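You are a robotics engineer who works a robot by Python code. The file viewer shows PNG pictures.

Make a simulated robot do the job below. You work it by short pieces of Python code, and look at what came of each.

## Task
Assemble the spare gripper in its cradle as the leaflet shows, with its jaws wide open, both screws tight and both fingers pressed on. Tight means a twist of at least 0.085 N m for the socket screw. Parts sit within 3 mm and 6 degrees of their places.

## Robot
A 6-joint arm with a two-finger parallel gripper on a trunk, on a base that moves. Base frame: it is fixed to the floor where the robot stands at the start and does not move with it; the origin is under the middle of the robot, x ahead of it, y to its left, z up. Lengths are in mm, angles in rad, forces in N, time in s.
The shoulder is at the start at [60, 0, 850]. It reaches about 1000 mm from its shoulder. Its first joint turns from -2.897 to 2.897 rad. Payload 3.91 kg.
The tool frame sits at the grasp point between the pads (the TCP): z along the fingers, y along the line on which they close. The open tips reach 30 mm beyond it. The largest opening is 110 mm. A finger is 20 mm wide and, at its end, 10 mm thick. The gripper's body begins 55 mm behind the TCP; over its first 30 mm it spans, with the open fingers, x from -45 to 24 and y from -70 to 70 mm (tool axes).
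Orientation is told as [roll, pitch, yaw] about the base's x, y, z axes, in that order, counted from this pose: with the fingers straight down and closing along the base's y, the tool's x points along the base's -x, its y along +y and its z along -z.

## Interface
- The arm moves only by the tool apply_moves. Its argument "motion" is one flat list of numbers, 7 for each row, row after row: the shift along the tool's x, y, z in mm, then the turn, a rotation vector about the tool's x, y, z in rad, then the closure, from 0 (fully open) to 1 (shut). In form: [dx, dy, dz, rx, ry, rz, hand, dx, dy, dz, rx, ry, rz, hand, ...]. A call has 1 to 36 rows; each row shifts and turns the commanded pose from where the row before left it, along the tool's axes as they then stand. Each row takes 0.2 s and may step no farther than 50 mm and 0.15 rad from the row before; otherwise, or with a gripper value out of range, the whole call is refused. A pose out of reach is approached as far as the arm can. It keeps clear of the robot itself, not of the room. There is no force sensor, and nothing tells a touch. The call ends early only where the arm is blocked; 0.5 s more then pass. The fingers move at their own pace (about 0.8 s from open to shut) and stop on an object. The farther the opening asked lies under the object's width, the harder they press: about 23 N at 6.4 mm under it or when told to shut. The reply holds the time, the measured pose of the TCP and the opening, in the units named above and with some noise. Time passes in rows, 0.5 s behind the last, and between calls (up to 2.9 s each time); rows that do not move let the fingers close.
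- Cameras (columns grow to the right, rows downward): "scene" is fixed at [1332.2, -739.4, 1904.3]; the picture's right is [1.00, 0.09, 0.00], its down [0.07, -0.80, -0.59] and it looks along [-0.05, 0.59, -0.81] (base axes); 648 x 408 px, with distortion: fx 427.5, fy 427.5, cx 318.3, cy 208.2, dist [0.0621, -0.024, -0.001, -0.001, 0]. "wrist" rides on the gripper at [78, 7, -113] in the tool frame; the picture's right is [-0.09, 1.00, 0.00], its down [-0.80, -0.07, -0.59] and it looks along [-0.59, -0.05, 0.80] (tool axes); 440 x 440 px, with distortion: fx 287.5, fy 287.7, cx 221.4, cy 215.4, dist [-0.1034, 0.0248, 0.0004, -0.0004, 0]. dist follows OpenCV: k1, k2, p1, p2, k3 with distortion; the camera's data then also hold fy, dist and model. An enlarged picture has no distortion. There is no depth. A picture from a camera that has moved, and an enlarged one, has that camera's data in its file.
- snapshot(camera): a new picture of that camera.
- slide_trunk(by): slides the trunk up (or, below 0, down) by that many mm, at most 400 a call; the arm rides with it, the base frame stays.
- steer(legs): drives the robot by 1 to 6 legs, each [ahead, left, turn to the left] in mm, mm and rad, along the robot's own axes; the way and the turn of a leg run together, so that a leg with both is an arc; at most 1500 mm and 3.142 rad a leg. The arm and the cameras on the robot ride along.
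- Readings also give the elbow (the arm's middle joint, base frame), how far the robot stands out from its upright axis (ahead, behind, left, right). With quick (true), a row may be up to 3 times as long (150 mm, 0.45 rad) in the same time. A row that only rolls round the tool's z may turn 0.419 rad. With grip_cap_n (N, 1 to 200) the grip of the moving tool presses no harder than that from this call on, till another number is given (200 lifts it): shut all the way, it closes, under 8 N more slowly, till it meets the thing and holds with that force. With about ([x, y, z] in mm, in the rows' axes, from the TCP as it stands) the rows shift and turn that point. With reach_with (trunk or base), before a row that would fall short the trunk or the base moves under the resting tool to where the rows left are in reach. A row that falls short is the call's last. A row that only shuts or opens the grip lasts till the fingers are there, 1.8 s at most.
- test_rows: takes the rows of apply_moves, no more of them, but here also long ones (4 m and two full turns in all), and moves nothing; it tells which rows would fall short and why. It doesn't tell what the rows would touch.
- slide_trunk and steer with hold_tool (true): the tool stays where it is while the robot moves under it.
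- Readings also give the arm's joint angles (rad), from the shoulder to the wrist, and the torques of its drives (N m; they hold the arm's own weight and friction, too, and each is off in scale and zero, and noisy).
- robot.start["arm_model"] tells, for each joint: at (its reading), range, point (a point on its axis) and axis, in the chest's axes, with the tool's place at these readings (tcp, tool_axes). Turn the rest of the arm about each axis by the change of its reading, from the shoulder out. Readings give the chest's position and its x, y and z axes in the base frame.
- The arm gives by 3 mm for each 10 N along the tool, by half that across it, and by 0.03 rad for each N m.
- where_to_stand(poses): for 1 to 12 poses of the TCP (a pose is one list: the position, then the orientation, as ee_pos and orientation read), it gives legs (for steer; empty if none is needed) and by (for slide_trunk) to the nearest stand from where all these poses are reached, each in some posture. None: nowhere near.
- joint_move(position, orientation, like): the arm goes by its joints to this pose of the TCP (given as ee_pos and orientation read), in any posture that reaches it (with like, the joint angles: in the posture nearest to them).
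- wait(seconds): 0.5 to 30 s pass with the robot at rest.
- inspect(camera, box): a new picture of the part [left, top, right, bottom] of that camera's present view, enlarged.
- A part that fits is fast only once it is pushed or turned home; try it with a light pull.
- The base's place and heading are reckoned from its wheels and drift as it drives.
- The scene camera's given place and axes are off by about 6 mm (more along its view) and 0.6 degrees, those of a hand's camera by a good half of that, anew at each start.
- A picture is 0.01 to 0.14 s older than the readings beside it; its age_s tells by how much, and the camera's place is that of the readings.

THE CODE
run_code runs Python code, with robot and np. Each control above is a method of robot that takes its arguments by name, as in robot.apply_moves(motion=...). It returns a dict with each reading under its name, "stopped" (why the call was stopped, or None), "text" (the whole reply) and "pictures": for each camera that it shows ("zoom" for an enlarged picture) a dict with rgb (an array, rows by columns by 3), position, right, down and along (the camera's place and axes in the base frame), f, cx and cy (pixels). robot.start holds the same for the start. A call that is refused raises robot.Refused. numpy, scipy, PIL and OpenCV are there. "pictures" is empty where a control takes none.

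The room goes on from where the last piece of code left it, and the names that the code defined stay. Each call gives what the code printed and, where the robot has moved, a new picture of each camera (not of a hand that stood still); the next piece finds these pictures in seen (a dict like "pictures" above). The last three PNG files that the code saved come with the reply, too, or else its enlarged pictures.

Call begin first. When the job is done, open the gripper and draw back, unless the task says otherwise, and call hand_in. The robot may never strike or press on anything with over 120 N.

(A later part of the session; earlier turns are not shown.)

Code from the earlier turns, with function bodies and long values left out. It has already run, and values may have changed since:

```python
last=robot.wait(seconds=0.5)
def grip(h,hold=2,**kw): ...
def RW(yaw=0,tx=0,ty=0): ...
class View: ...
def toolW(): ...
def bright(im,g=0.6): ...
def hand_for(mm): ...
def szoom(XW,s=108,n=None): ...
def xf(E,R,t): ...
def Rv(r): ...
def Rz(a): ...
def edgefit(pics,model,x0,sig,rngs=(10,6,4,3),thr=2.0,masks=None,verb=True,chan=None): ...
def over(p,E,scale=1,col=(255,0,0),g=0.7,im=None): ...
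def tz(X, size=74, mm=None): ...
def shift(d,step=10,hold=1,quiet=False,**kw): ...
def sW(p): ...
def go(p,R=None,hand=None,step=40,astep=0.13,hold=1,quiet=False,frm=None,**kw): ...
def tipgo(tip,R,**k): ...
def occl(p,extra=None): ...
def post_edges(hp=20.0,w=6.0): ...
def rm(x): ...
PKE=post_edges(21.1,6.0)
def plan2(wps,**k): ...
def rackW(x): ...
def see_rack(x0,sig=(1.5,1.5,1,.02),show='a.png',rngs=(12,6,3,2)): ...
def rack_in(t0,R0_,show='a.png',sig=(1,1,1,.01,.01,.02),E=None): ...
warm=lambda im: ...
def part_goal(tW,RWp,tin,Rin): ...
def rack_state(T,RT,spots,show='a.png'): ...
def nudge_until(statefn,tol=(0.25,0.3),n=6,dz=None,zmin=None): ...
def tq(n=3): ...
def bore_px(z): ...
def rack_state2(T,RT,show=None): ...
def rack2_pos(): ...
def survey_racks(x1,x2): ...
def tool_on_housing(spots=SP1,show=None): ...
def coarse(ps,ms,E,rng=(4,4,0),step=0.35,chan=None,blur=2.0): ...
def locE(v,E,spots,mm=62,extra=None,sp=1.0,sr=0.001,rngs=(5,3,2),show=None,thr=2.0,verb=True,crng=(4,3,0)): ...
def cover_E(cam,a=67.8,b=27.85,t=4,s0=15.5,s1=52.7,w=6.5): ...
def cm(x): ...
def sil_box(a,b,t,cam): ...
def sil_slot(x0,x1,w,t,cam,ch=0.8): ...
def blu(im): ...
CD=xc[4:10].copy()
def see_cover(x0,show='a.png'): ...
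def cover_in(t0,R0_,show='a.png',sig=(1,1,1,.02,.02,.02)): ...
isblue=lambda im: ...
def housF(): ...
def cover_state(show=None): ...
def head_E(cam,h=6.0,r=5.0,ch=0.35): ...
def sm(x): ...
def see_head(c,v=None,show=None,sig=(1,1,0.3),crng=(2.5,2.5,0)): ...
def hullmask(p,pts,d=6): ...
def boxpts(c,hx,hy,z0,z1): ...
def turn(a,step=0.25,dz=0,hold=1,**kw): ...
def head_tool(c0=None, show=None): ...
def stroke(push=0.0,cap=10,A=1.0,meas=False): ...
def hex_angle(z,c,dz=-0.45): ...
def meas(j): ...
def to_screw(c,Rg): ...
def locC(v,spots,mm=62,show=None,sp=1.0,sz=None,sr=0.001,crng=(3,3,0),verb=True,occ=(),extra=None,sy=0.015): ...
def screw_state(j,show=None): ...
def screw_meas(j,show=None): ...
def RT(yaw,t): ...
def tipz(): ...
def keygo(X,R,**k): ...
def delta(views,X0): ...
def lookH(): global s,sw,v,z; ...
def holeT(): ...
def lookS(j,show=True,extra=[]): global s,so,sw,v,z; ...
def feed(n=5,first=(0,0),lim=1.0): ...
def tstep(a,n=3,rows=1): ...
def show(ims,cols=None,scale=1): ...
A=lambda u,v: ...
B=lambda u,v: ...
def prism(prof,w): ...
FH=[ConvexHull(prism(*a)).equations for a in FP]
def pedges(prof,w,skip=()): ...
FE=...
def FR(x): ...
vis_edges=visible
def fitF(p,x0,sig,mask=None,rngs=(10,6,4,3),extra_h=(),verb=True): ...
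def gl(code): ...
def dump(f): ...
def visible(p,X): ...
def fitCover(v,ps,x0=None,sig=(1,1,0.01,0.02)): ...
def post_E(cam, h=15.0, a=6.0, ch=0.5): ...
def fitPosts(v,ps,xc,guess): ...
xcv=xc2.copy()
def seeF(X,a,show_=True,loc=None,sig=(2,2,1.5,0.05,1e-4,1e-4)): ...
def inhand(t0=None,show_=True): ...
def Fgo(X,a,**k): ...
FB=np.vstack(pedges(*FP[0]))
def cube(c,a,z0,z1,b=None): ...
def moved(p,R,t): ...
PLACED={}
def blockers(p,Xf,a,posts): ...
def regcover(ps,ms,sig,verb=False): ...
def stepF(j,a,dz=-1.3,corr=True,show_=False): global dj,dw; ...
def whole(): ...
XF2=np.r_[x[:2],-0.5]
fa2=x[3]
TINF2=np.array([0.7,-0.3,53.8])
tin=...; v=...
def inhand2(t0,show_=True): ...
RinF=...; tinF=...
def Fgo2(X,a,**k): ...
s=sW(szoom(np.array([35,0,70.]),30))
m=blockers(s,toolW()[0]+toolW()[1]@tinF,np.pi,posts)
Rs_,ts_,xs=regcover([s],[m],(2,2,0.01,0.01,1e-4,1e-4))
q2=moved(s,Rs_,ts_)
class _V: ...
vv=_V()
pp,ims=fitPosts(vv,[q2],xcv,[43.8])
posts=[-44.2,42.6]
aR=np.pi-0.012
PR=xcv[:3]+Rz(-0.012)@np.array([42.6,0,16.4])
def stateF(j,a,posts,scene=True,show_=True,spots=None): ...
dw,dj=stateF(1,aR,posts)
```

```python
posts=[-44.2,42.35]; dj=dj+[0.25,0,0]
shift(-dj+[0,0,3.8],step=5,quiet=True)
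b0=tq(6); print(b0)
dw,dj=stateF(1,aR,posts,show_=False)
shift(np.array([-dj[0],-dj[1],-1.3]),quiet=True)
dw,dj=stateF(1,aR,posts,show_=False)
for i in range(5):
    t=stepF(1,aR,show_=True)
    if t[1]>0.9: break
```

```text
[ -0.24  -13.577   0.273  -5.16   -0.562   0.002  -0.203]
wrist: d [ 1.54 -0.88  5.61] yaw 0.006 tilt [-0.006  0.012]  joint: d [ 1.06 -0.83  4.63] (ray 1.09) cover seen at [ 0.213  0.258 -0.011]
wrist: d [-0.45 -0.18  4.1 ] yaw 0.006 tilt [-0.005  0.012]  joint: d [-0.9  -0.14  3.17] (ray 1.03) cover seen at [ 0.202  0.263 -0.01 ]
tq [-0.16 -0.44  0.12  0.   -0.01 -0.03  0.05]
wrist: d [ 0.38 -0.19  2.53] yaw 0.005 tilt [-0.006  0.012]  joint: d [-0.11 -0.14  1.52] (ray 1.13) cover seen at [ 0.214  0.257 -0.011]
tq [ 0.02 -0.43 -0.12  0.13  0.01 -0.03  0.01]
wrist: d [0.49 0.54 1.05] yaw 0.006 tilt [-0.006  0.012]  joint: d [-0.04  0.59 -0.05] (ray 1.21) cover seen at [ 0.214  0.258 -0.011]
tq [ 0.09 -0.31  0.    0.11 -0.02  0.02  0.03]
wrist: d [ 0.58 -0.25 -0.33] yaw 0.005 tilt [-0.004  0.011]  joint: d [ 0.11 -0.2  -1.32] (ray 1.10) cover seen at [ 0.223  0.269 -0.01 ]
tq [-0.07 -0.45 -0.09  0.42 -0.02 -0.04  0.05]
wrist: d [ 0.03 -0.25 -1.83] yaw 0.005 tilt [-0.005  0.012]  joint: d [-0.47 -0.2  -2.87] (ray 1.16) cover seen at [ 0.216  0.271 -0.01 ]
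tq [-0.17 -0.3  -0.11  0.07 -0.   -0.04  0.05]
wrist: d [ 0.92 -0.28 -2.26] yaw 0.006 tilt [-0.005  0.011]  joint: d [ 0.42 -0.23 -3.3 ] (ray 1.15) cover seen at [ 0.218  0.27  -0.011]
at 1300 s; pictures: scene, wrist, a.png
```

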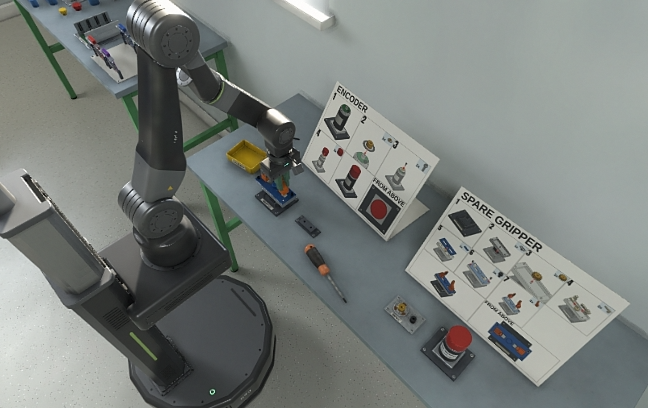

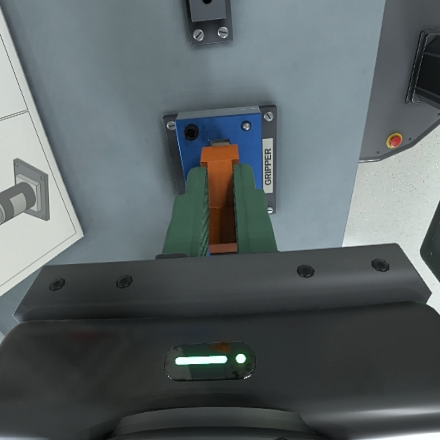

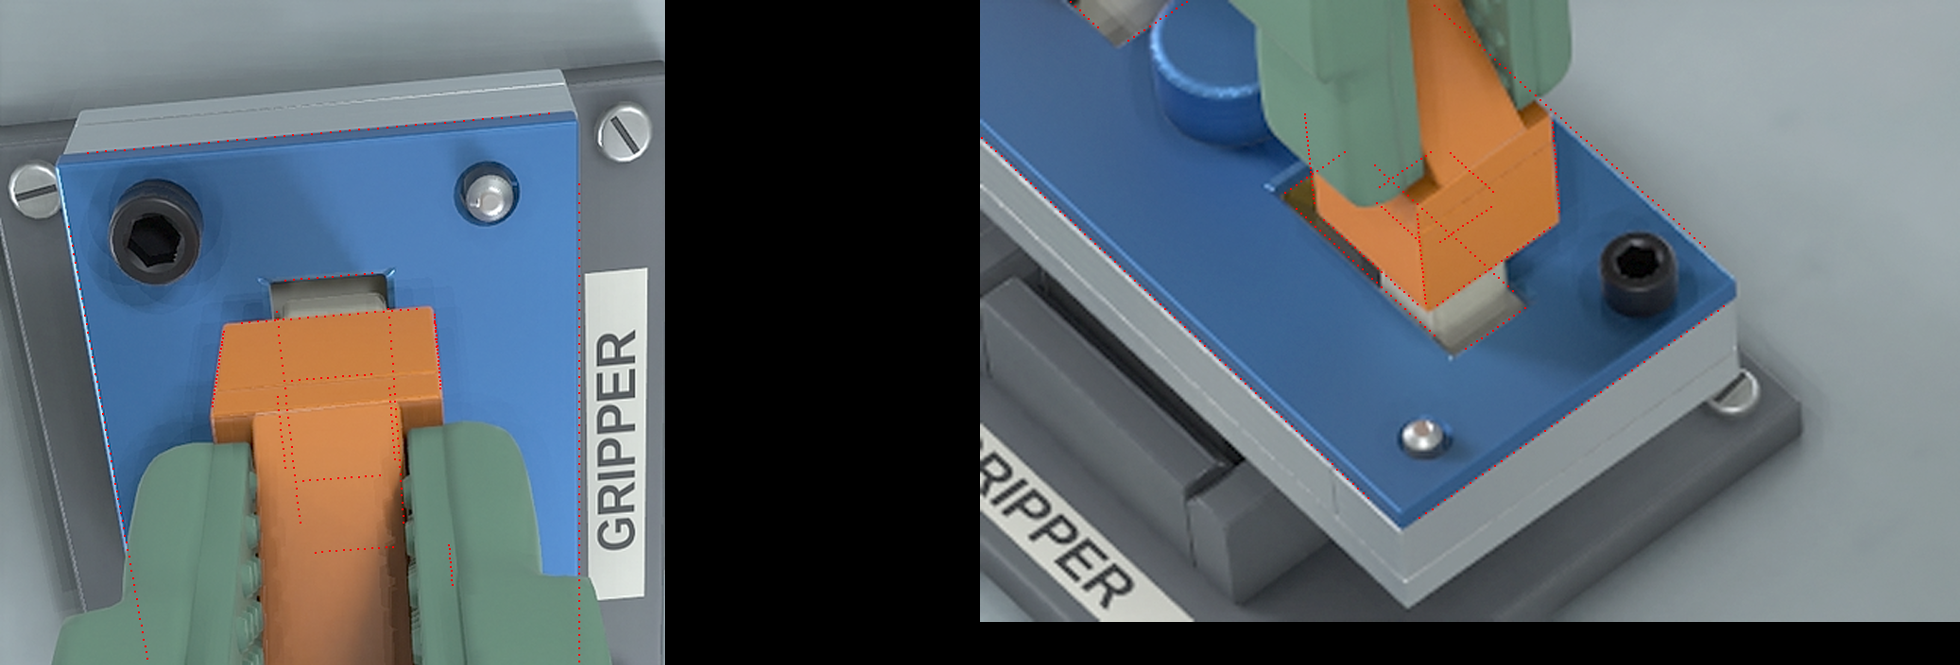

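```python
for i in range(13):
    t=stepF(1,aR,show_=False)
    if t[1]>0.6: break
W0=whole()
for i in range(6):
    t=stepF(1,aR,corr=False,show_=False)
    if t[1]>7: break
W1=whole()
z=tz(np.array([9,0,50.]),mm=50)
show([W0,W1,np.uint8(np.clip(128+2*(W1.astype(int)-W0),0,255)),z['rgb']],2,1.5)
```

```text
tq [-0.07 -0.32  0.14  0.12  0.04 -0.   -0.01]
wrist: d [ 0.28 -0.24 -3.83] yaw 0.006 tilt [-0.006  0.013]  joint: d [-0.23 -0.19 -4.91] (ray 1.19) cover seen at [ 0.218  0.271 -0.01 ]
tq [-0.16 -0.43 -0.03  0.25 -0.   -0.01  0.04]
wrist: d [ 0.61 -0.36 -4.82] yaw 0.005 tilt [-0.007  0.011]  joint: d [ 0.12 -0.31 -5.85] (ray 1.14) cover seen at [ 0.217  0.271 -0.01 ]
tq [-0.11 -0.64  0.01  0.09  0.01 -0.04  0.01]
wrist: d [ 0.74  0.33 -6.39] yaw 0.006 tilt [-0.006  0.013]  joint: d [ 0.2   0.39 -7.51] (ray 1.25) cover seen at [ 0.218  0.272 -0.01 ]
tq [-0.03 -0.54  0.26  0.16  0.03  0.    0.02]
wrist: d [ 1.05  0.32 -7.29] yaw 0.006 tilt [-0.005  0.013]  joint: d [ 0.5   0.38 -8.43] (ray 1.27) cover seen at [ 0.219  0.272 -0.01 ]
tq [ 0.35 -0.47  0.05  0.27  0.04 -0.05  0.01]
wrist: d [ 0.63 -0.4  -8.89] yaw 0.006 tilt [-0.006  0.013]  joint: d [  0.07  -0.34 -10.05] (ray 1.28) cover seen at [ 0.214  0.273 -0.01 ]
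tq [ 0.24 -0.68  0.09  0.29  0.02  0.01 -0.01]
wrist: d [  0.14   0.21 -10.58] yaw 0.006 tilt [-0.006  0.012]  joint: d [ -0.38   0.26 -11.66] (ray 1.20) cover seen at [ 0.213  0.274 -0.01 ]
tq [ 0.01 -0.61  0.2   0.33  0.03  0.   -0.  ]
wrist: d [  0.31  -0.48 -12.05] yaw 0.006 tilt [-0.005  0.014]  joint: d [ -0.25  -0.43 -13.23] (ray 1.31) cover seen at [ 0.21   0.273 -0.01 ]
tq [ 0.13 -0.8   0.02  0.3   0.04  0.02  0.01]
wrist: d [  0.46   0.17 -12.54] yaw 0.005 tilt [-0.006  0.012]  joint: d [ -0.08   0.23 -13.67] (ray 1.25) cover seen at [ 0.211  0.273 -0.01 ]
tq [-0.1  -0.85  0.12  0.39 -0.01 -0.03  0.06]
wrist: d [  1.29   0.14 -14.08] yaw 0.006 tilt [-0.005  0.013]  joint: d [  0.75   0.2  -15.2 ] (ray 1.24) cover seen at [ 0.212  0.273 -0.01 ]
tq [ 0.18 -0.68  0.08  0.63  0.12  0.07  0.03]
wrist: d [  0.73  -0.54 -15.  ] yaw 0.006 tilt [-0.007  0.013]  joint: d [  0.21  -0.49 -16.07] (ray 1.19) cover seen at [ 0.219  0.271 -0.01 ]
tq [-0.57  0.84  0.15  0.46  0.32 -0.3   0.02]
wrist: d [  0.41   0.2  -14.88] yaw 0.005 tilt [-0.008  0.012]  joint: d [ -0.1    0.25 -15.94] (ray 1.17) cover seen at [ 0.253  0.307 -0.009]
tq [-0.8   1.53  0.11  1.17  0.47 -0.07  0.  ]
wrist: d [  0.33   0.15 -14.86] yaw 0.004 tilt [-0.009  0.01 ]  joint: d [ -0.17   0.2  -15.9 ] (ray 1.15) cover seen at [ 0.234  0.301 -0.009]
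tq [-0.74  3.26  0.04  2.3   0.68 -0.13 -0.04]
wrist: d [  0.24   0.12 -14.93] yaw 0.003 tilt [-0.008  0.009]  joint: d [ -0.26   0.18 -15.98] (ray 1.16) cover seen at [ 0.252  0.319 -0.008]
tq [-0.86  4.36  0.11  2.44  0.82 -0.13 -0.01]
wrist: d [  0.12   0.11 -15.  ] yaw 0.002 tilt [-0.007  0.008]  joint: d [ -0.36   0.17 -16.  ] (ray 1.12) cover seen at [ 0.326  0.32  -0.007]
tq [-0.95  5.39  0.39  2.87  0.88 -0.15 -0.02]
wrist: d [  0.04   0.11 -14.95] yaw 0.001 tilt [-0.006  0.008]  joint: d [ -0.47   0.17 -16.02] (ray 1.19) cover seen at [ 0.403  0.327 -0.006]
tq [-0.96  5.93  0.04  3.26  1.01 -0.16 -0.01]
wrist: d [ -0.05   0.1  -14.95] yaw -0.001 tilt [-0.004  0.006]  joint: d [ -0.55   0.16 -15.99] (ray 1.16) cover seen at [ 0.48   0.355 -0.005]
tq [-1.14  7.39 -0.11  4.01  1.   -0.23  0.03]
wrist: d [ -0.15   0.07 -14.98] yaw -0.000 tilt [-0.001  0.006]  joint: d [ -0.65   0.13 -16.03] (ray 1.16) cover seen at [ 0.795  0.381 -0.006]
at 1326 s; pictures: scene, wrist, a.png
```

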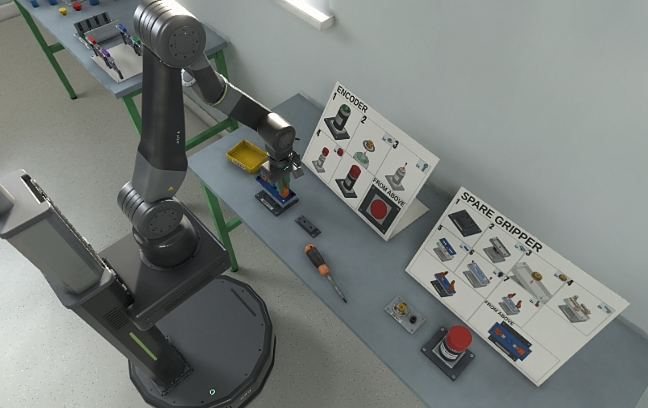

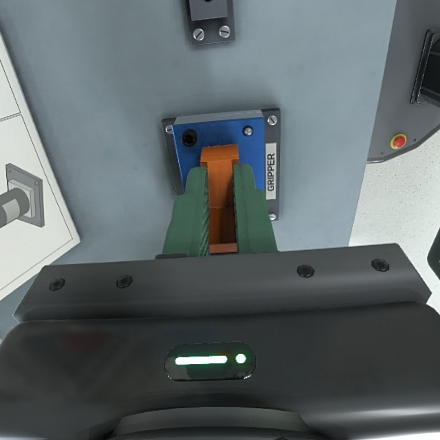

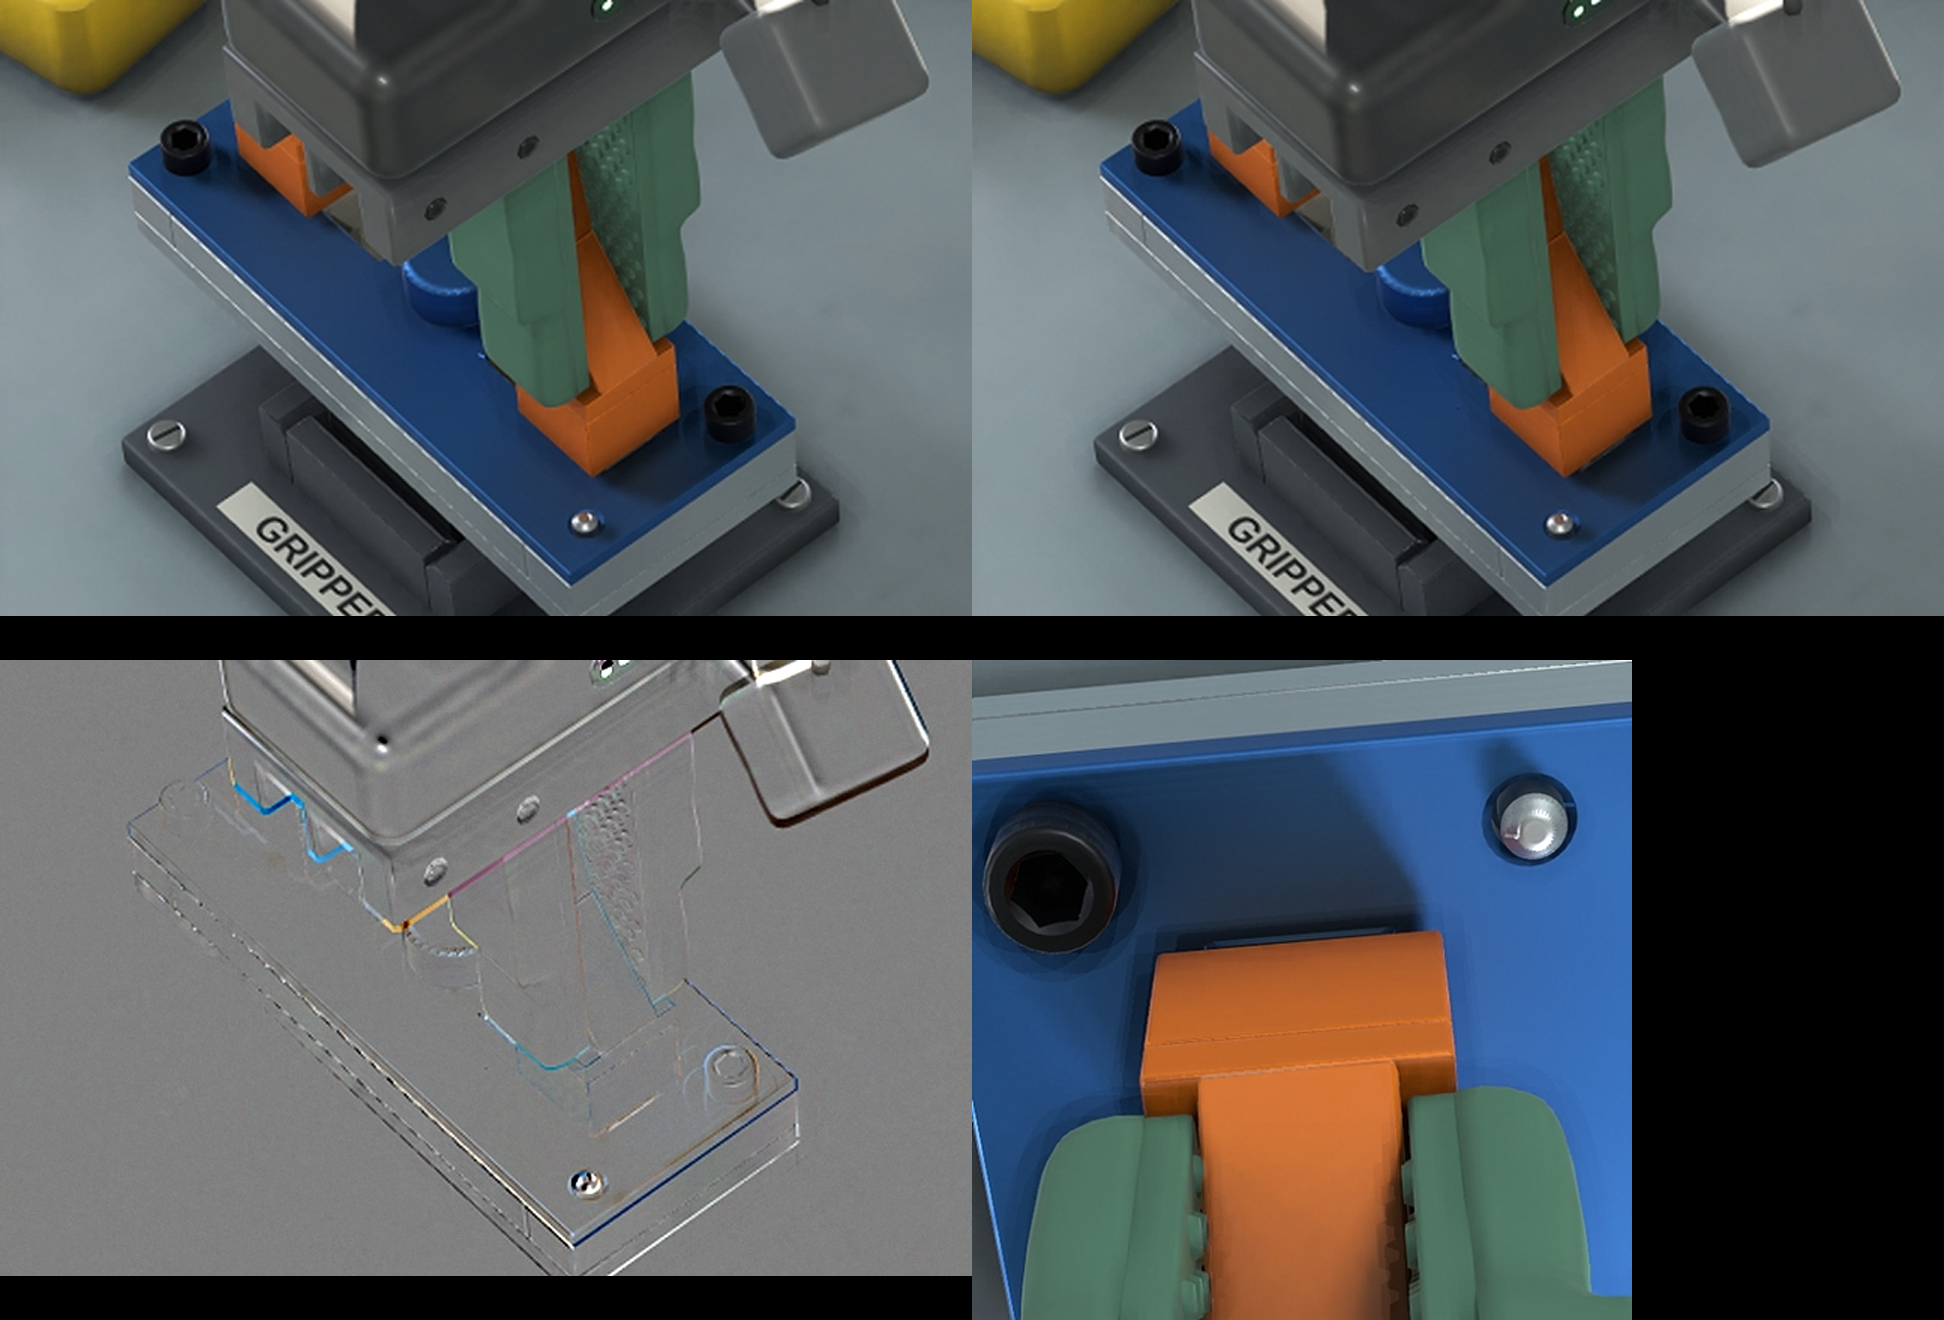

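```python
shift(np.array([0,0,6.0]),step=2,quiet=True); print(tq(2)-b0)
for i in range(7):
    t=stepF(1,aR,dz=1.3,corr=False,show_=False)
    if t[1]<-2.3 or dj[2]>-13.5: break
W1=whole()
z=tz(np.array([9,0,50.]),mm=50)
show([W0,W1,np.uint8(np.clip(128+2*(W1.astype(int)-W0),0,255)),z['rgb']],2,1.5)
```

```text
[-0.405  2.427  0.177  1.155  0.212 -0.502  0.098]
tq [ 0.4   1.4   0.01  1.15  0.03 -0.15  0.08]
wrist: d [ -0.06   0.13 -14.82] yaw -0.001 tilt [-0.002  0.01 ]  joint: d [ -0.56   0.19 -15.86] (ray 1.16) cover seen at [ 0.748  0.436 -0.007]
tq [0.03 0.91 0.25 1.61 0.07 0.17 0.05]
wrist: d [  0.19  -0.07 -14.92] yaw 0.000 tilt [-0.004  0.009]  joint: d [ -0.25  -0.03 -15.83] (ray 1.01) cover seen at [ 0.348  0.398 -0.006]
tq [-0.28 -0.91  0.07  0.29  0.03 -0.02  0.02]
wrist: d [  1.28  -0.15 -14.49] yaw -0.000 tilt [-0.004  0.012]  joint: d [  0.85  -0.11 -15.4 ] (ray 1.01) cover seen at [ 0.073  0.384 -0.005]
tq [-0.28 -1.21  0.11 -0.14  0.08 -0.02  0.02]
wrist: d [  0.64  -0.15 -14.33] yaw -0.000 tilt [-0.006  0.013]  joint: d [  0.19  -0.1  -15.27] (ray 1.04) cover seen at [ 0.062  0.381 -0.005]
tq [-0.05 -2.39  0.04 -0.57 -0.05 -0.17  0.03]
wrist: d [  0.69  -0.13 -14.29] yaw -0.001 tilt [-0.009  0.014]  joint: d [  0.3   -0.09 -15.12] (ray 0.92) cover seen at [ 0.098  0.939 -0.002]
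at 1335 s; pictures: scene, wrist, a.png
```

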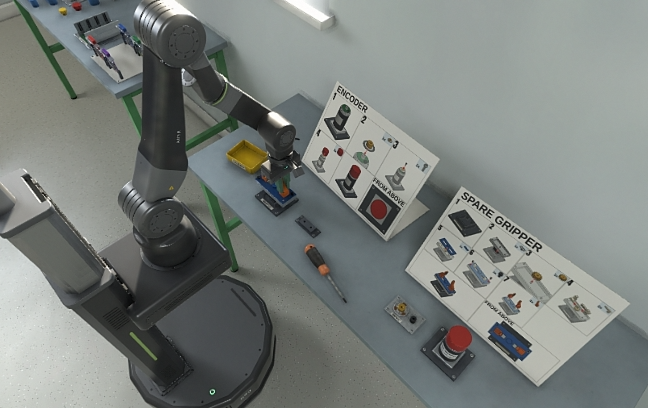

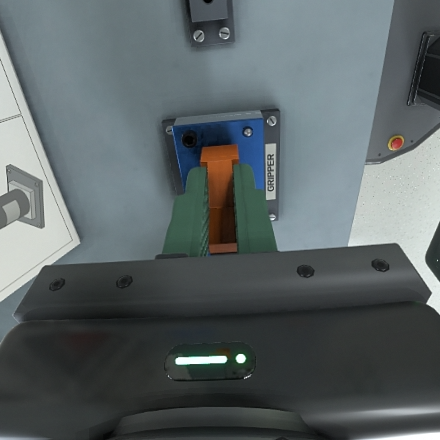

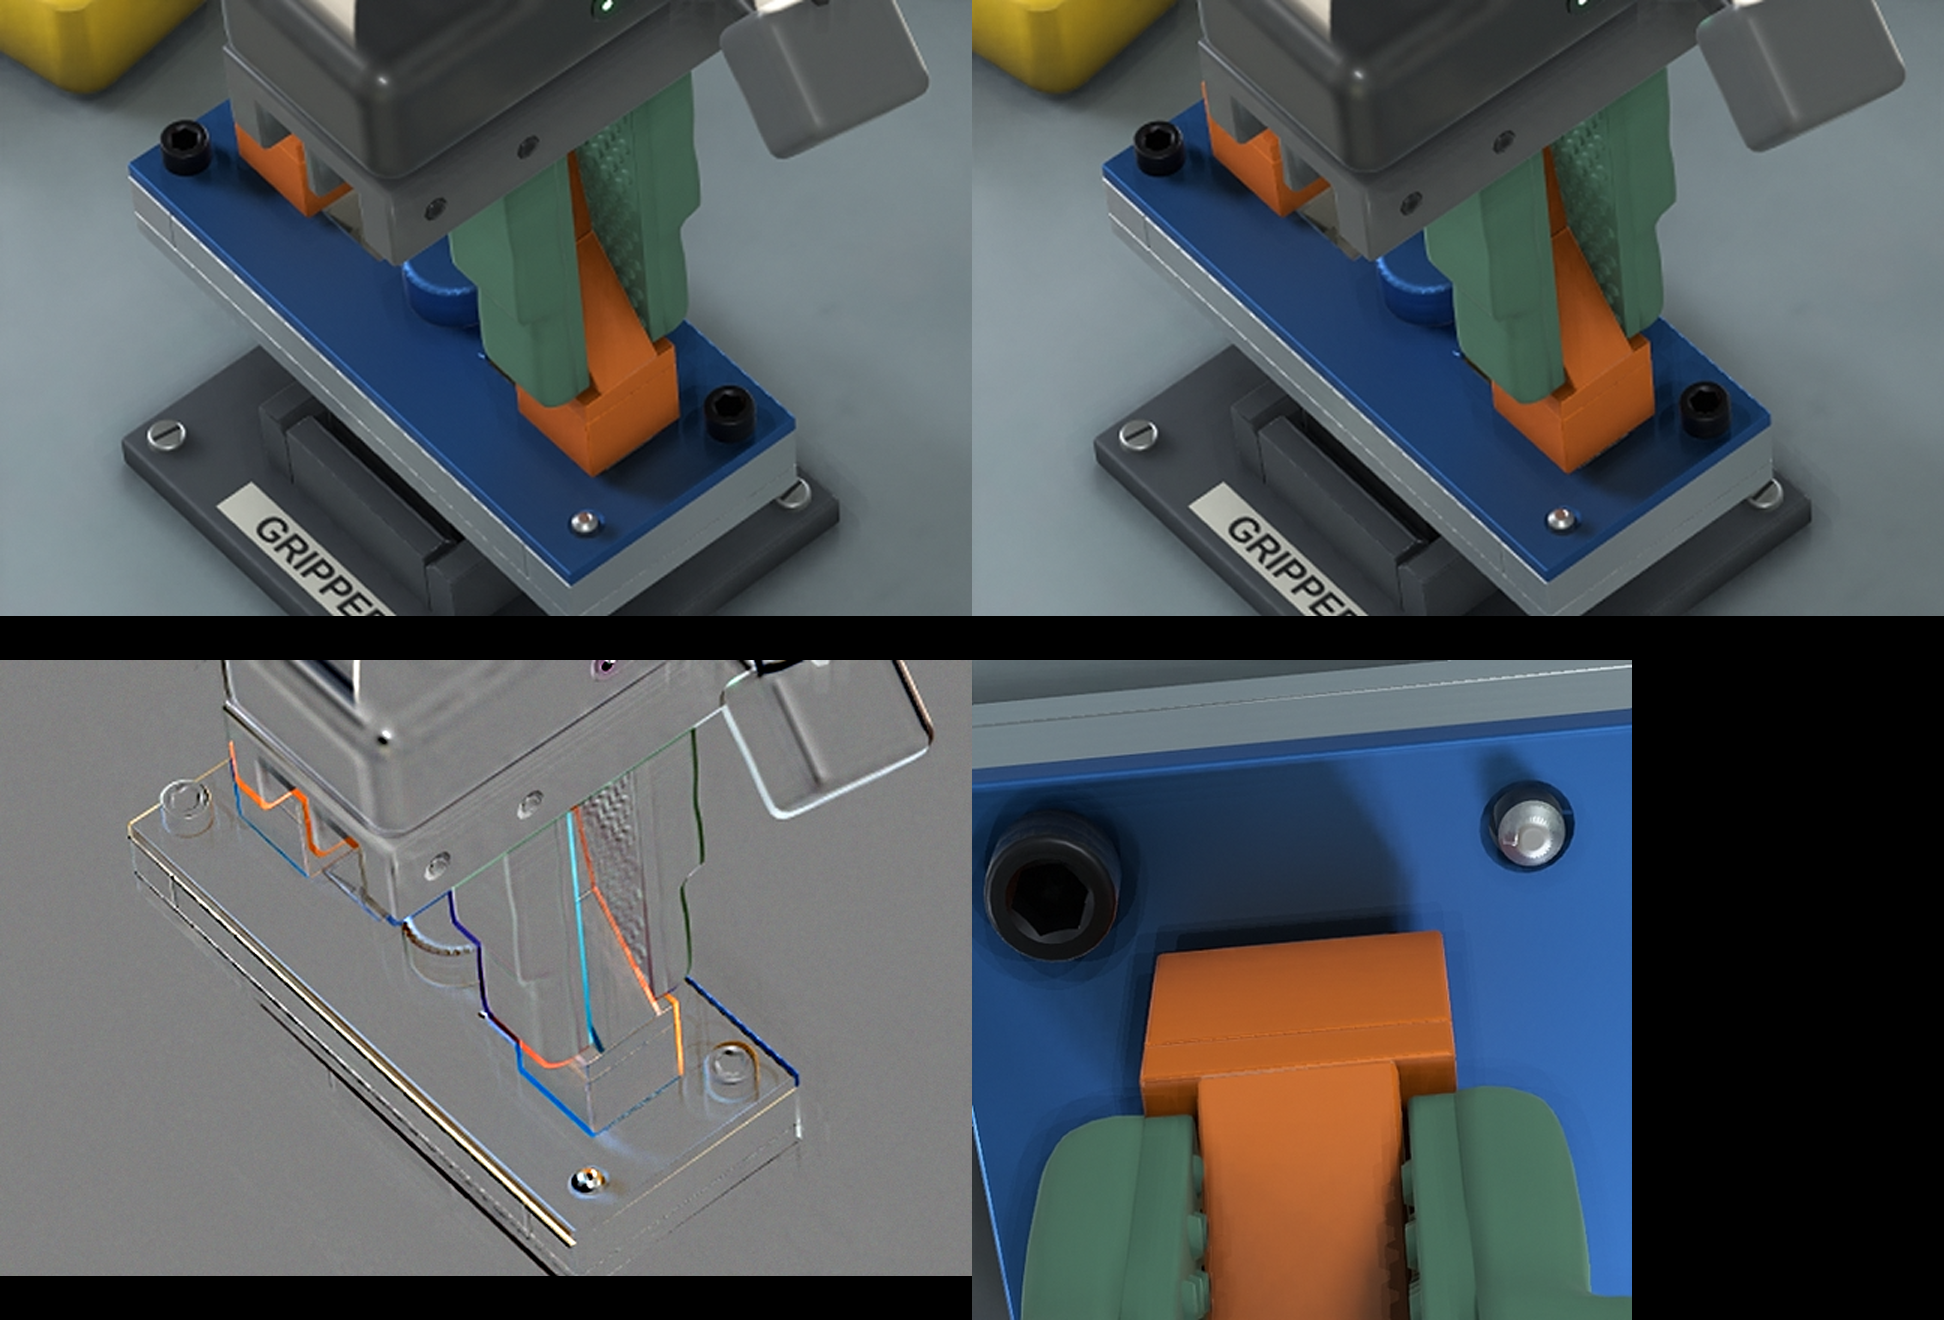

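```python
shift(np.array([0,0,-3.9]),step=1.3,quiet=True); print(tq(2)-b0)
shift(np.array([0,0,-2.6]),step=1.3,quiet=True); print(tq(2)-b0)
shift(np.array([0,0,3.4]),step=1.7,quiet=True); print(tq(3)-b0)
dw,dj=stateF(1,aR,posts,show_=False)
for i in range(6):
    xp=dj[0]
    shift(np.array([1.3,0,0]),quiet=True); t=tq(3)-b0; print('tq',np.round(t,2))
    dw,dj=stateF(1,aR,posts,show_=False)
    if t[0]>1.3 or abs(t[4])>0.7: break
W1=whole()
z=tz(np.array([9,0,50.]),mm=50)
show([W0,W1,np.uint8(np.clip(128+2*(W1.astype(int)-W0),0,255)),z['rgb']],2,1.5)
```

```text
[-0.215  0.162 -0.008  1.25   0.167  0.133  0.053]
[-0.65   3.132  0.037  1.99   0.677 -0.107 -0.032]
[-0.253 -0.313  0.097  0.577  0.162  0.042 -0.02 ]
wrist: d [ -0.07  -0.52 -14.84] yaw -0.003 tilt [-0.005  0.01 ]  joint: d [ -0.5   -0.48 -15.71] (ray 0.98) cover seen at [ 0.576  0.897 -0.002]
tq [ 0.17 -0.3   0.13  0.94  0.01  0.06  0.02]
wrist: d [  0.98  -0.59 -14.87] yaw -0.002 tilt [-0.006  0.012]  joint: d [  0.53  -0.54 -15.81] (ray 1.05) cover seen at [ 0.592  0.892 -0.002]
tq [ 0.44 -0.18  0.19  0.92 -0.09  0.06  0.03]
wrist: d [  2.62  -0.62 -14.78] yaw -0.001 tilt [-0.006  0.013]  joint: d [  2.14  -0.57 -15.78] (ray 1.11) cover seen at [ 0.632  0.888 -0.003]
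tq [ 0.44  0.05 -0.04  0.68  0.02  0.04  0.04]
wrist: d [  3.68  -0.64 -14.79] yaw -0.001 tilt [-0.005  0.012]  joint: d [  3.2   -0.59 -15.79] (ray 1.11) cover seen at [ 0.656  0.886 -0.004]
tq [ 0.93 -0.33  0.1   1.14 -0.22  0.24 -0.  ]
wrist: d [  3.66  -0.69 -14.87] yaw 0.001 tilt [-0.002  0.009]  joint: d [  3.18  -0.64 -15.86] (ray 1.10) cover seen at [ 1.417  0.865 -0.007]
tq [ 1.44 -0.52  0.01  0.5  -0.48  0.01  0.08]
wrist: d [  3.75  -0.67 -14.86] yaw -0.001 tilt [0.004 0.011]  joint: d [  3.23  -0.62 -15.91] (ray 1.17) cover seen at [ 2.076  0.874 -0.008]
at 1348 s; pictures: scene, wrist, a.png
```

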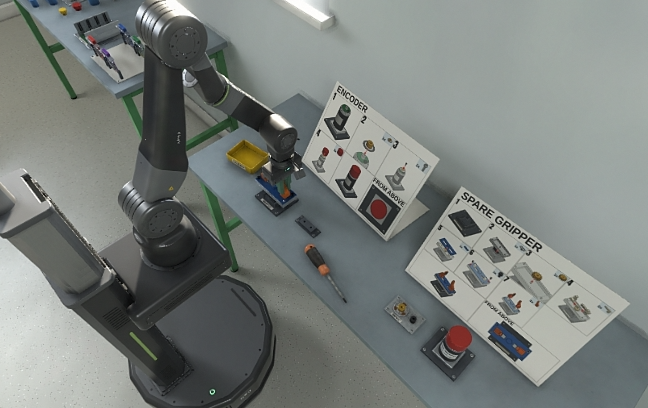

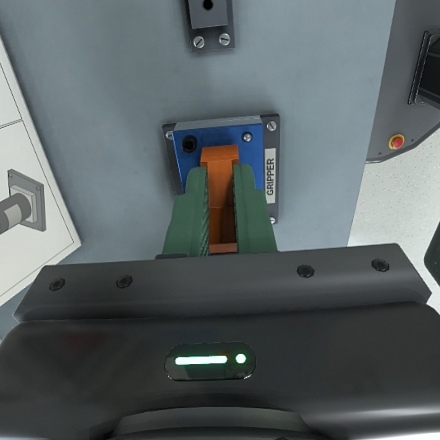

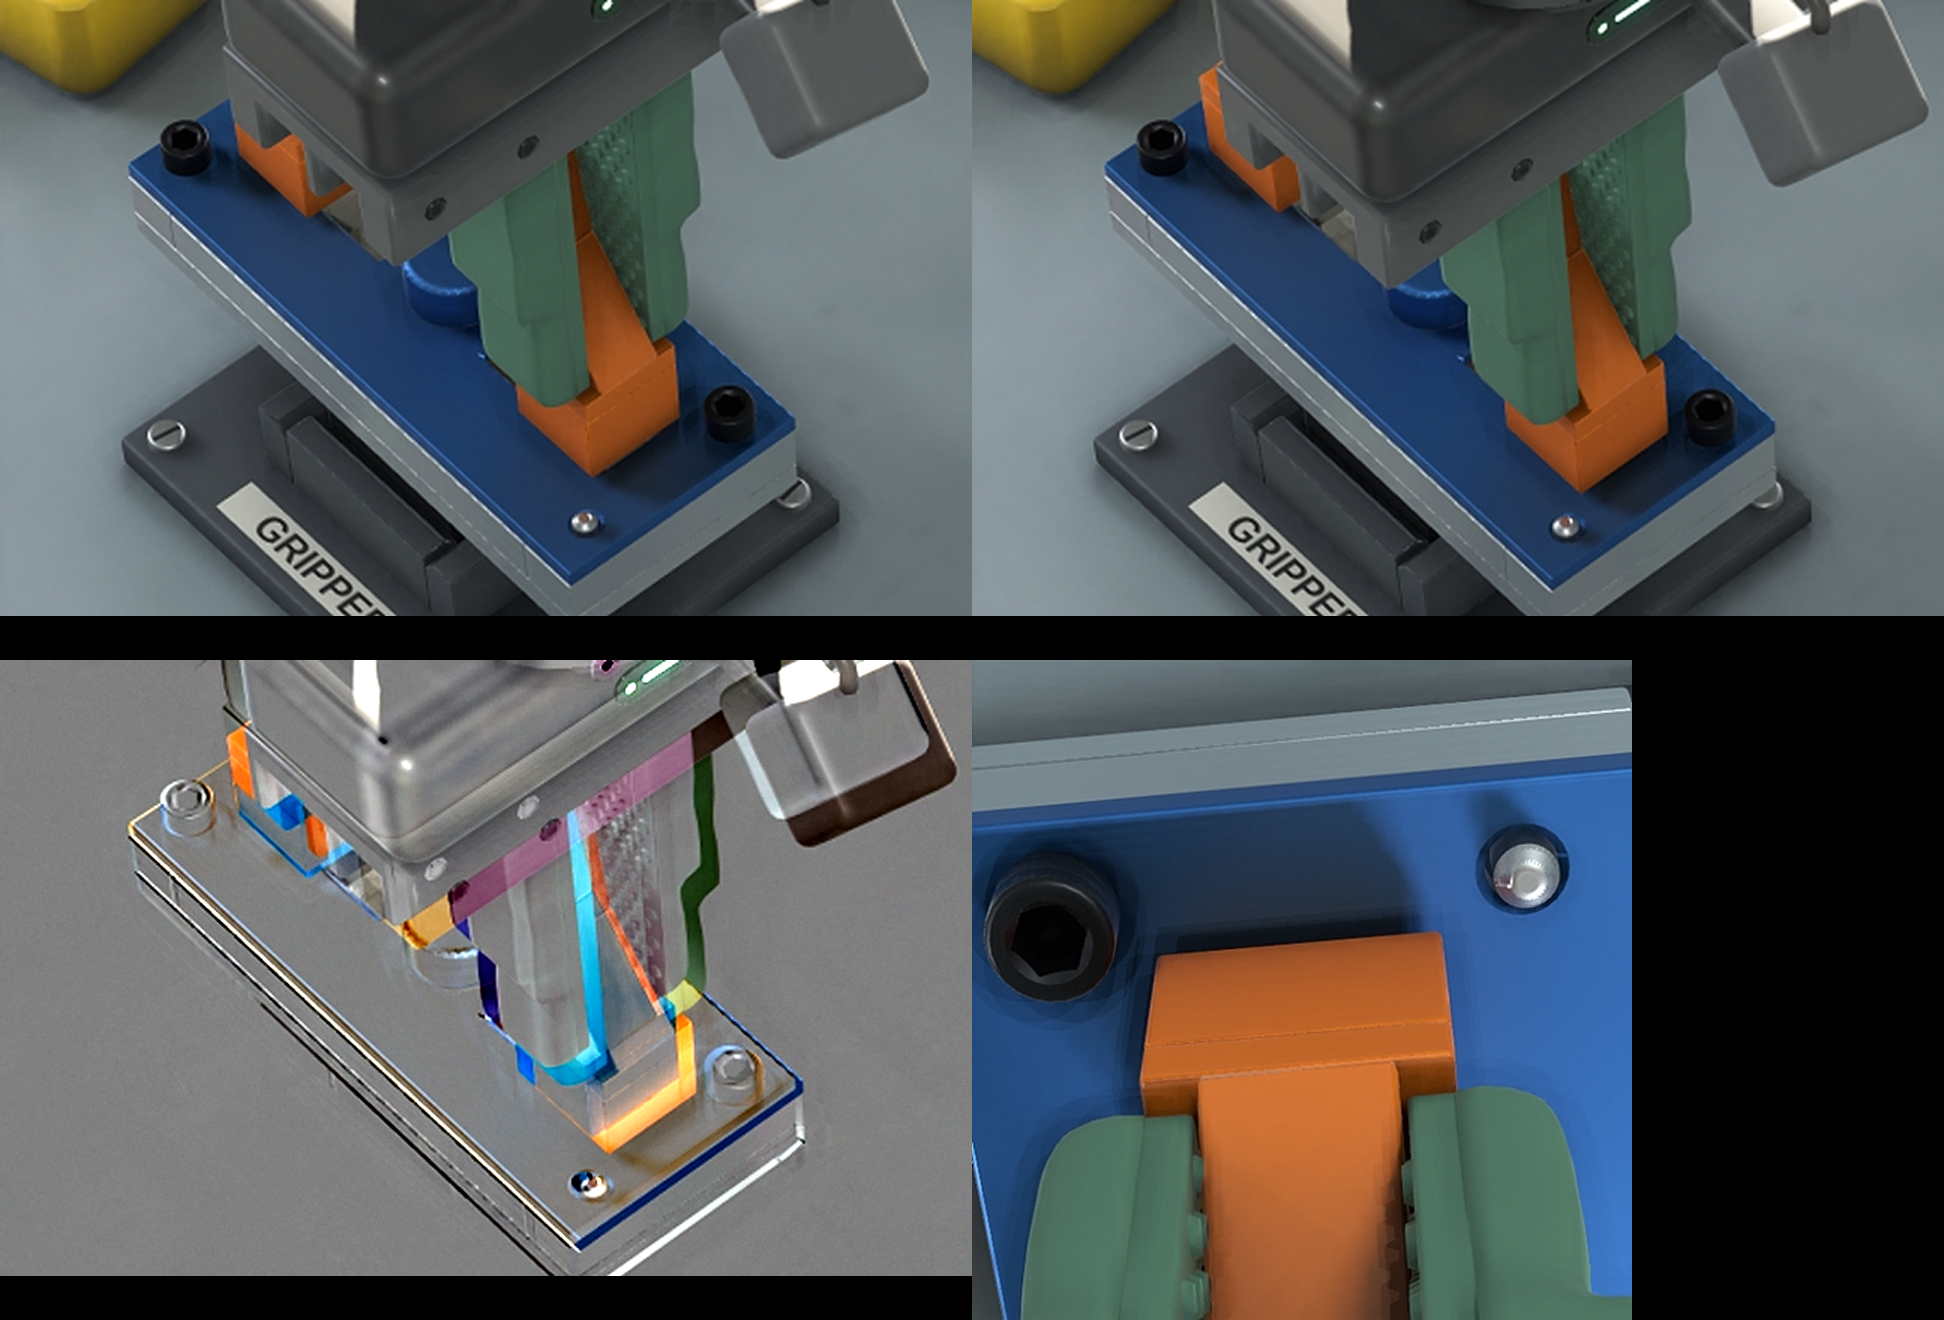

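```python
shift(np.array([-1.1,0,0]),quiet=True); print(tq(2)-b0)
dw,dj=stateF(1,aR,posts,show_=False)
grip(hand_for(22),hold=3); grip(hand_for(40),hold=1)
shift(np.array([0,0,75.]),step=15,quiet=True)
tipgo(np.array([30,20,175.]),RW(0.8),quiet=True,hold=0,hand=hand_for(100))
tipgo(np.array([0,40,170.]),RW(0))
vc=View().loc([0,1,2,3,4,5])
zc=vc.zoom(np.array([0,0,80.]),mm=150)
W1=whole()
show([zc['rgb'],W1],2,1.5)
```

```text
[ 0.825 -0.378  0.002  0.745 -0.283 -0.067  0.033]
wrist: d [  3.8   -0.67 -14.76] yaw -0.001 tilt [-0.002  0.012]  joint: d [  3.28  -0.62 -15.84] (ray 1.20) cover seen at [ 1.691  0.877 -0.007]
   clear [('fing-L1', 166), ('body-L1', 187), ('wrist-L1', 229), ('fore-L1', 279), ('cam-L1', 283)] tq [0.25, -12.12, 0.11, -7.11, -0.68, 0.08, -0.27]
t 1356.0 W [  1.4   40.86 199.97] yaw,tilt [-0.003 -0.002 -0.004] open 100.3 q [-0.079, 0.417, 0.0, 1.799, -0.005, 0.925, 0.089]
   clear [('fing-L1', 167), ('body-L1', 185), ('wrist-L1', 212), ('fore-L1', 266), ('cam-L1', 279)] tq [-0.33, -13.07, 0.43, -6.94, -0.7, 0.1, -0.16]
loc [0, 4, 5] shift [-0.852 -1.041 -0.166] [-0.669  0.776  1.32 ] rms 0.07
at 1356 s; pictures: scene, wrist, a.png
```

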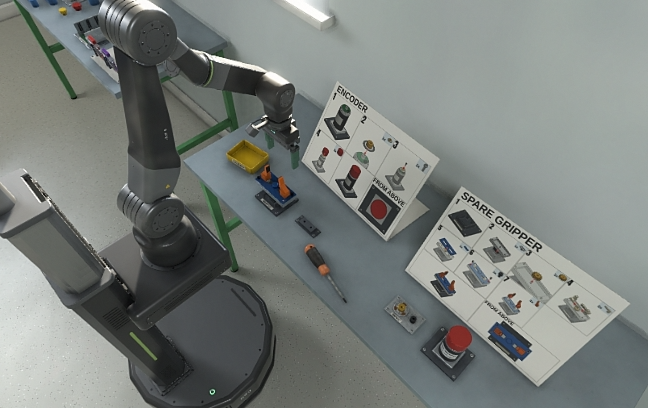

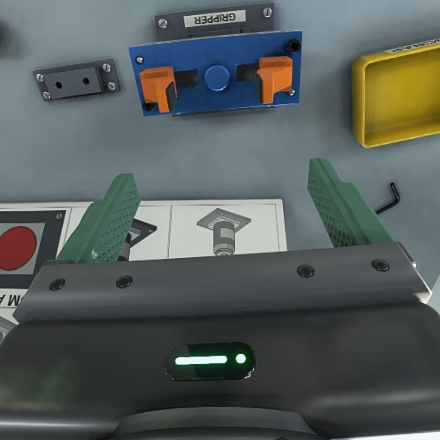

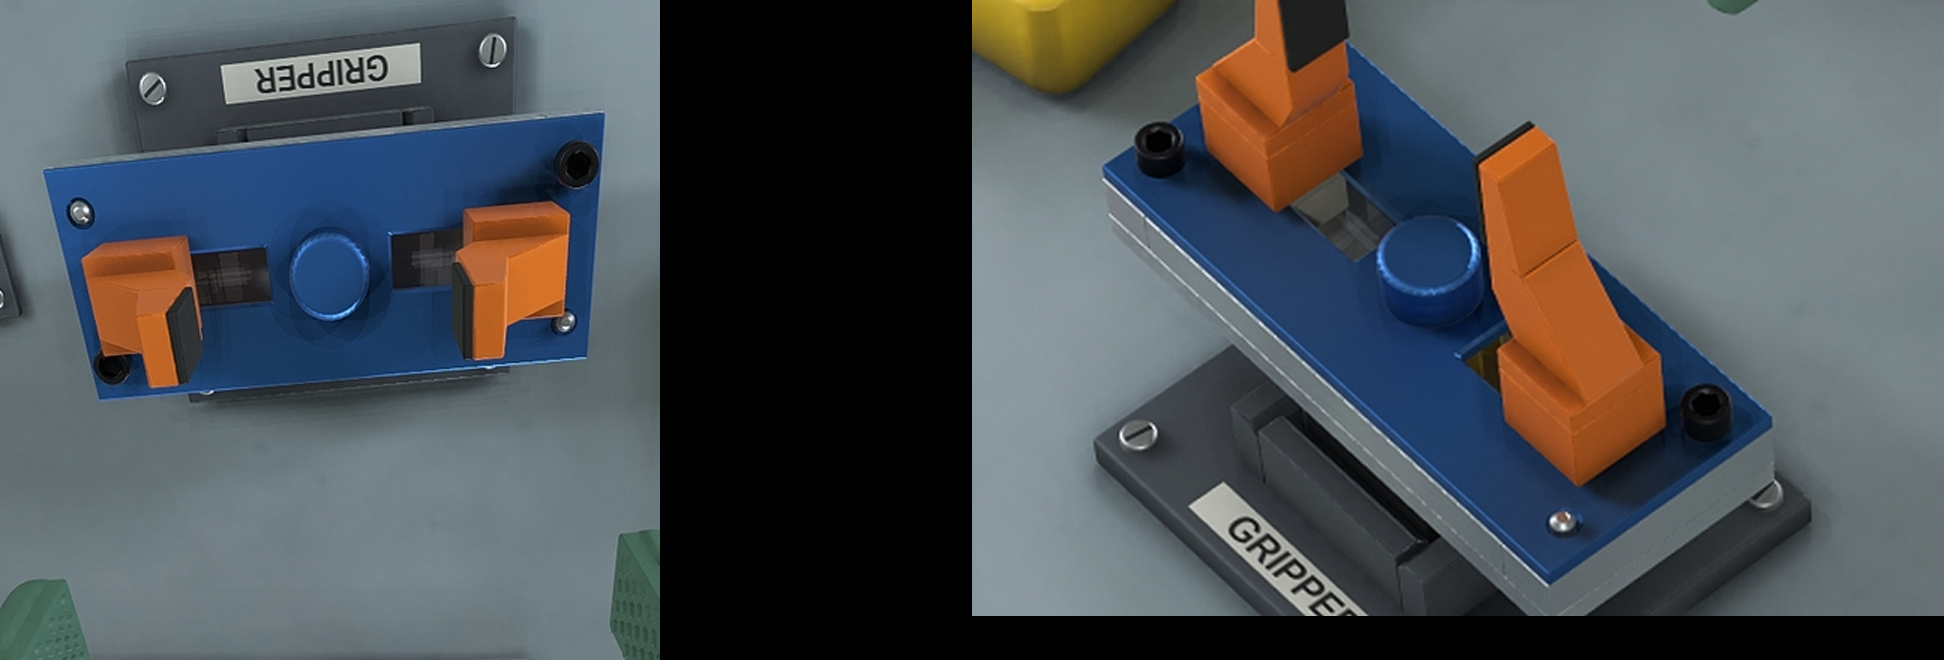

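```python
def finalfit(v,guess=(-45.5,46.0)):
    PLACED.clear()
    for j in (0,1): PLACED[j]=(xcv[:3]+np.array([guess[j],0,1.0]),np.pi*j)
    zc=v.zoom(np.array([0,0,66.]),mm=150); zl=v.zoom(np.array([-46,0,92.]),mm=85); zr=v.zoom(np.array([46,0,92.]),mm=85)
    ms=[blockers(p,None,0,[]) for p in (zc,zl,zr)]
    R,t,x=regcover([zc,zl,zr],ms,(2,2,1.5,0.02,0.01,0.01)); print('cover x,y,z,yaw,tilts',np.round(x,3))
    ims=[]
    for j,p in enumerate((zl,zr)):
        q=moved(p,R,t); X0=xcv[:3]+Rz(xcv[3])@np.array([guess[j],0,1.0])
        xx,E=fitF(q,np.r_[X0,xcv[3]+np.pi*j,0,0],[2,1,1.5,0.03,0.01,0.01],mask=occl(q),verb=False)
        print('finger',j,'on cover',np.round(Rz(-xcv[3])@(xx[:3]-xcv[:3]),2),'yaw',round(xx[3]-xcv[3]-np.pi*j,3),'tilt',np.round(xx[4:],3))
        ims.append(over(q,E,scale=1.8))
    show(ims)
finalfit(vc)
```

```text
cover x,y,z,yaw,tilts [ 0.514  0.715 64.188 -0.005 -0.049 -0.004]
finger 0 on cover [-45.26   0.05   0.32] yaw 0.002 tilt [0.048 0.006]
finger 1 on cover [46.57 -0.   -0.04] yaw -0.013 tilt [-0.052 -0.007]
at 1356 s; pictures: a.png
```

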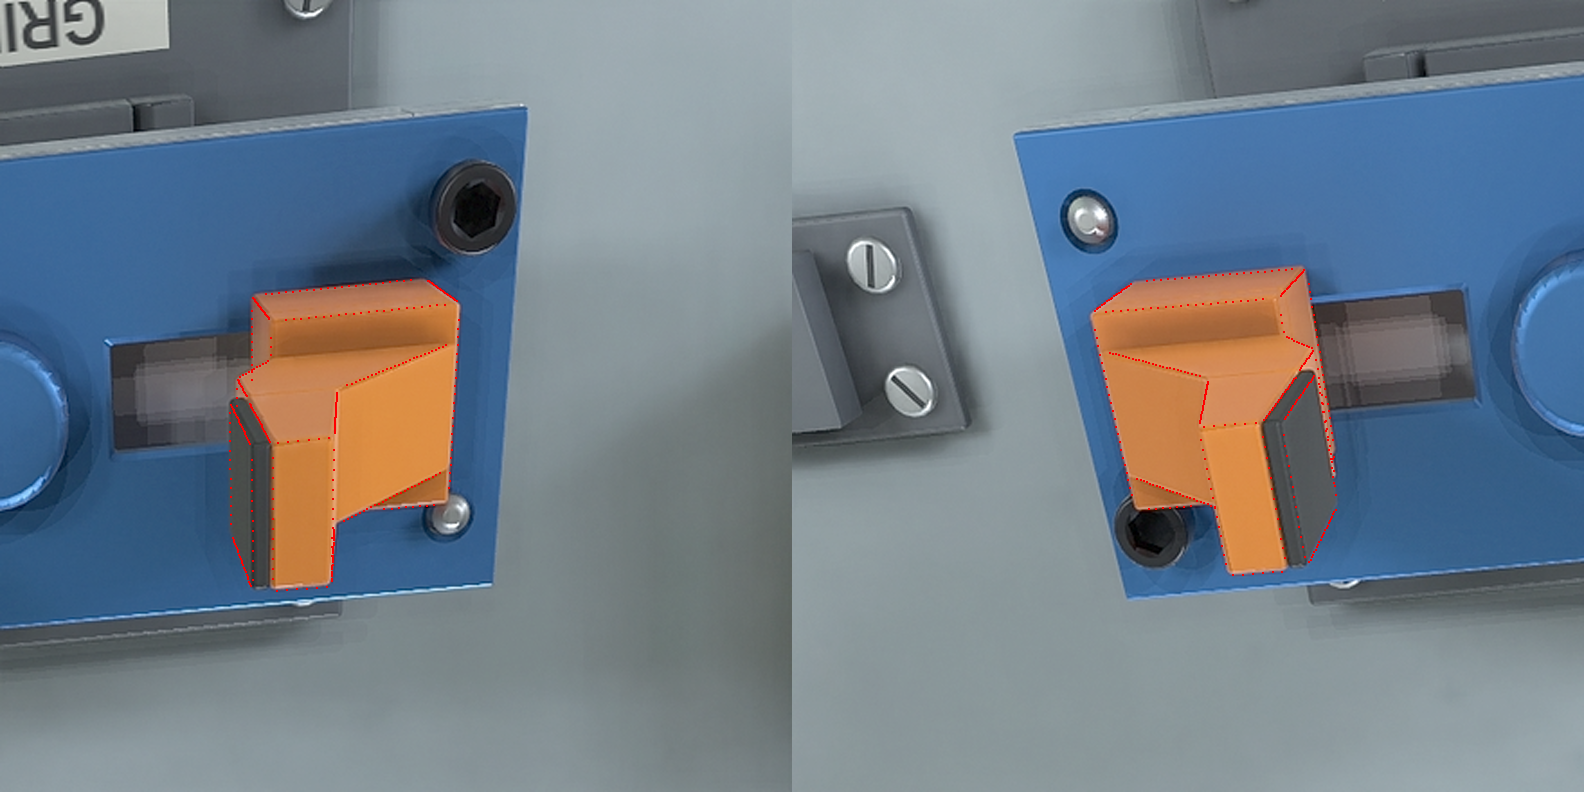

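```python
tipgo(np.array([100,-50,185.]),RW(0,0.2),quiet=True,hold=0)
go(np.array([100,-75,190.]),RT(0.05,0.85),quiet=True,hold=0)
go(np.array([100,-80,125.]),RT(0.05,0.85),step=20)
v=View(); za=v.zoom(np.array([0,0,70.]),mm=170); zl=v.zoom(np.array([-45,-15,65.]),mm=70); zr=v.zoom(np.array([45,-15,65.]),mm=70); zb=v.zoom(np.array([10,-20,20.]),mm=90)
show([bright(np.rot90(p['rgb'],2).copy()) for p in (za,zb,zl,zr)],2,1.7)
```

```text
clear [('fing-L1', 249), ('body-L1', 286), ('wrist-L1', 319), ('fore-L1', 364), ('fing-L2', 377)] tq [-0.85, -7.53, 0.24, -6.92, -0.7, -0.08, -0.17]
t 1360.8 W [100.19 -77.61 123.74] yaw,tilt [0.05  0.851 0.039] open 100.3 q [0.979, 0.578, 0.0, 2.293, 1.878, 0.738, -2.803]
at 1361 s; pictures: scene, wrist, a.png
```

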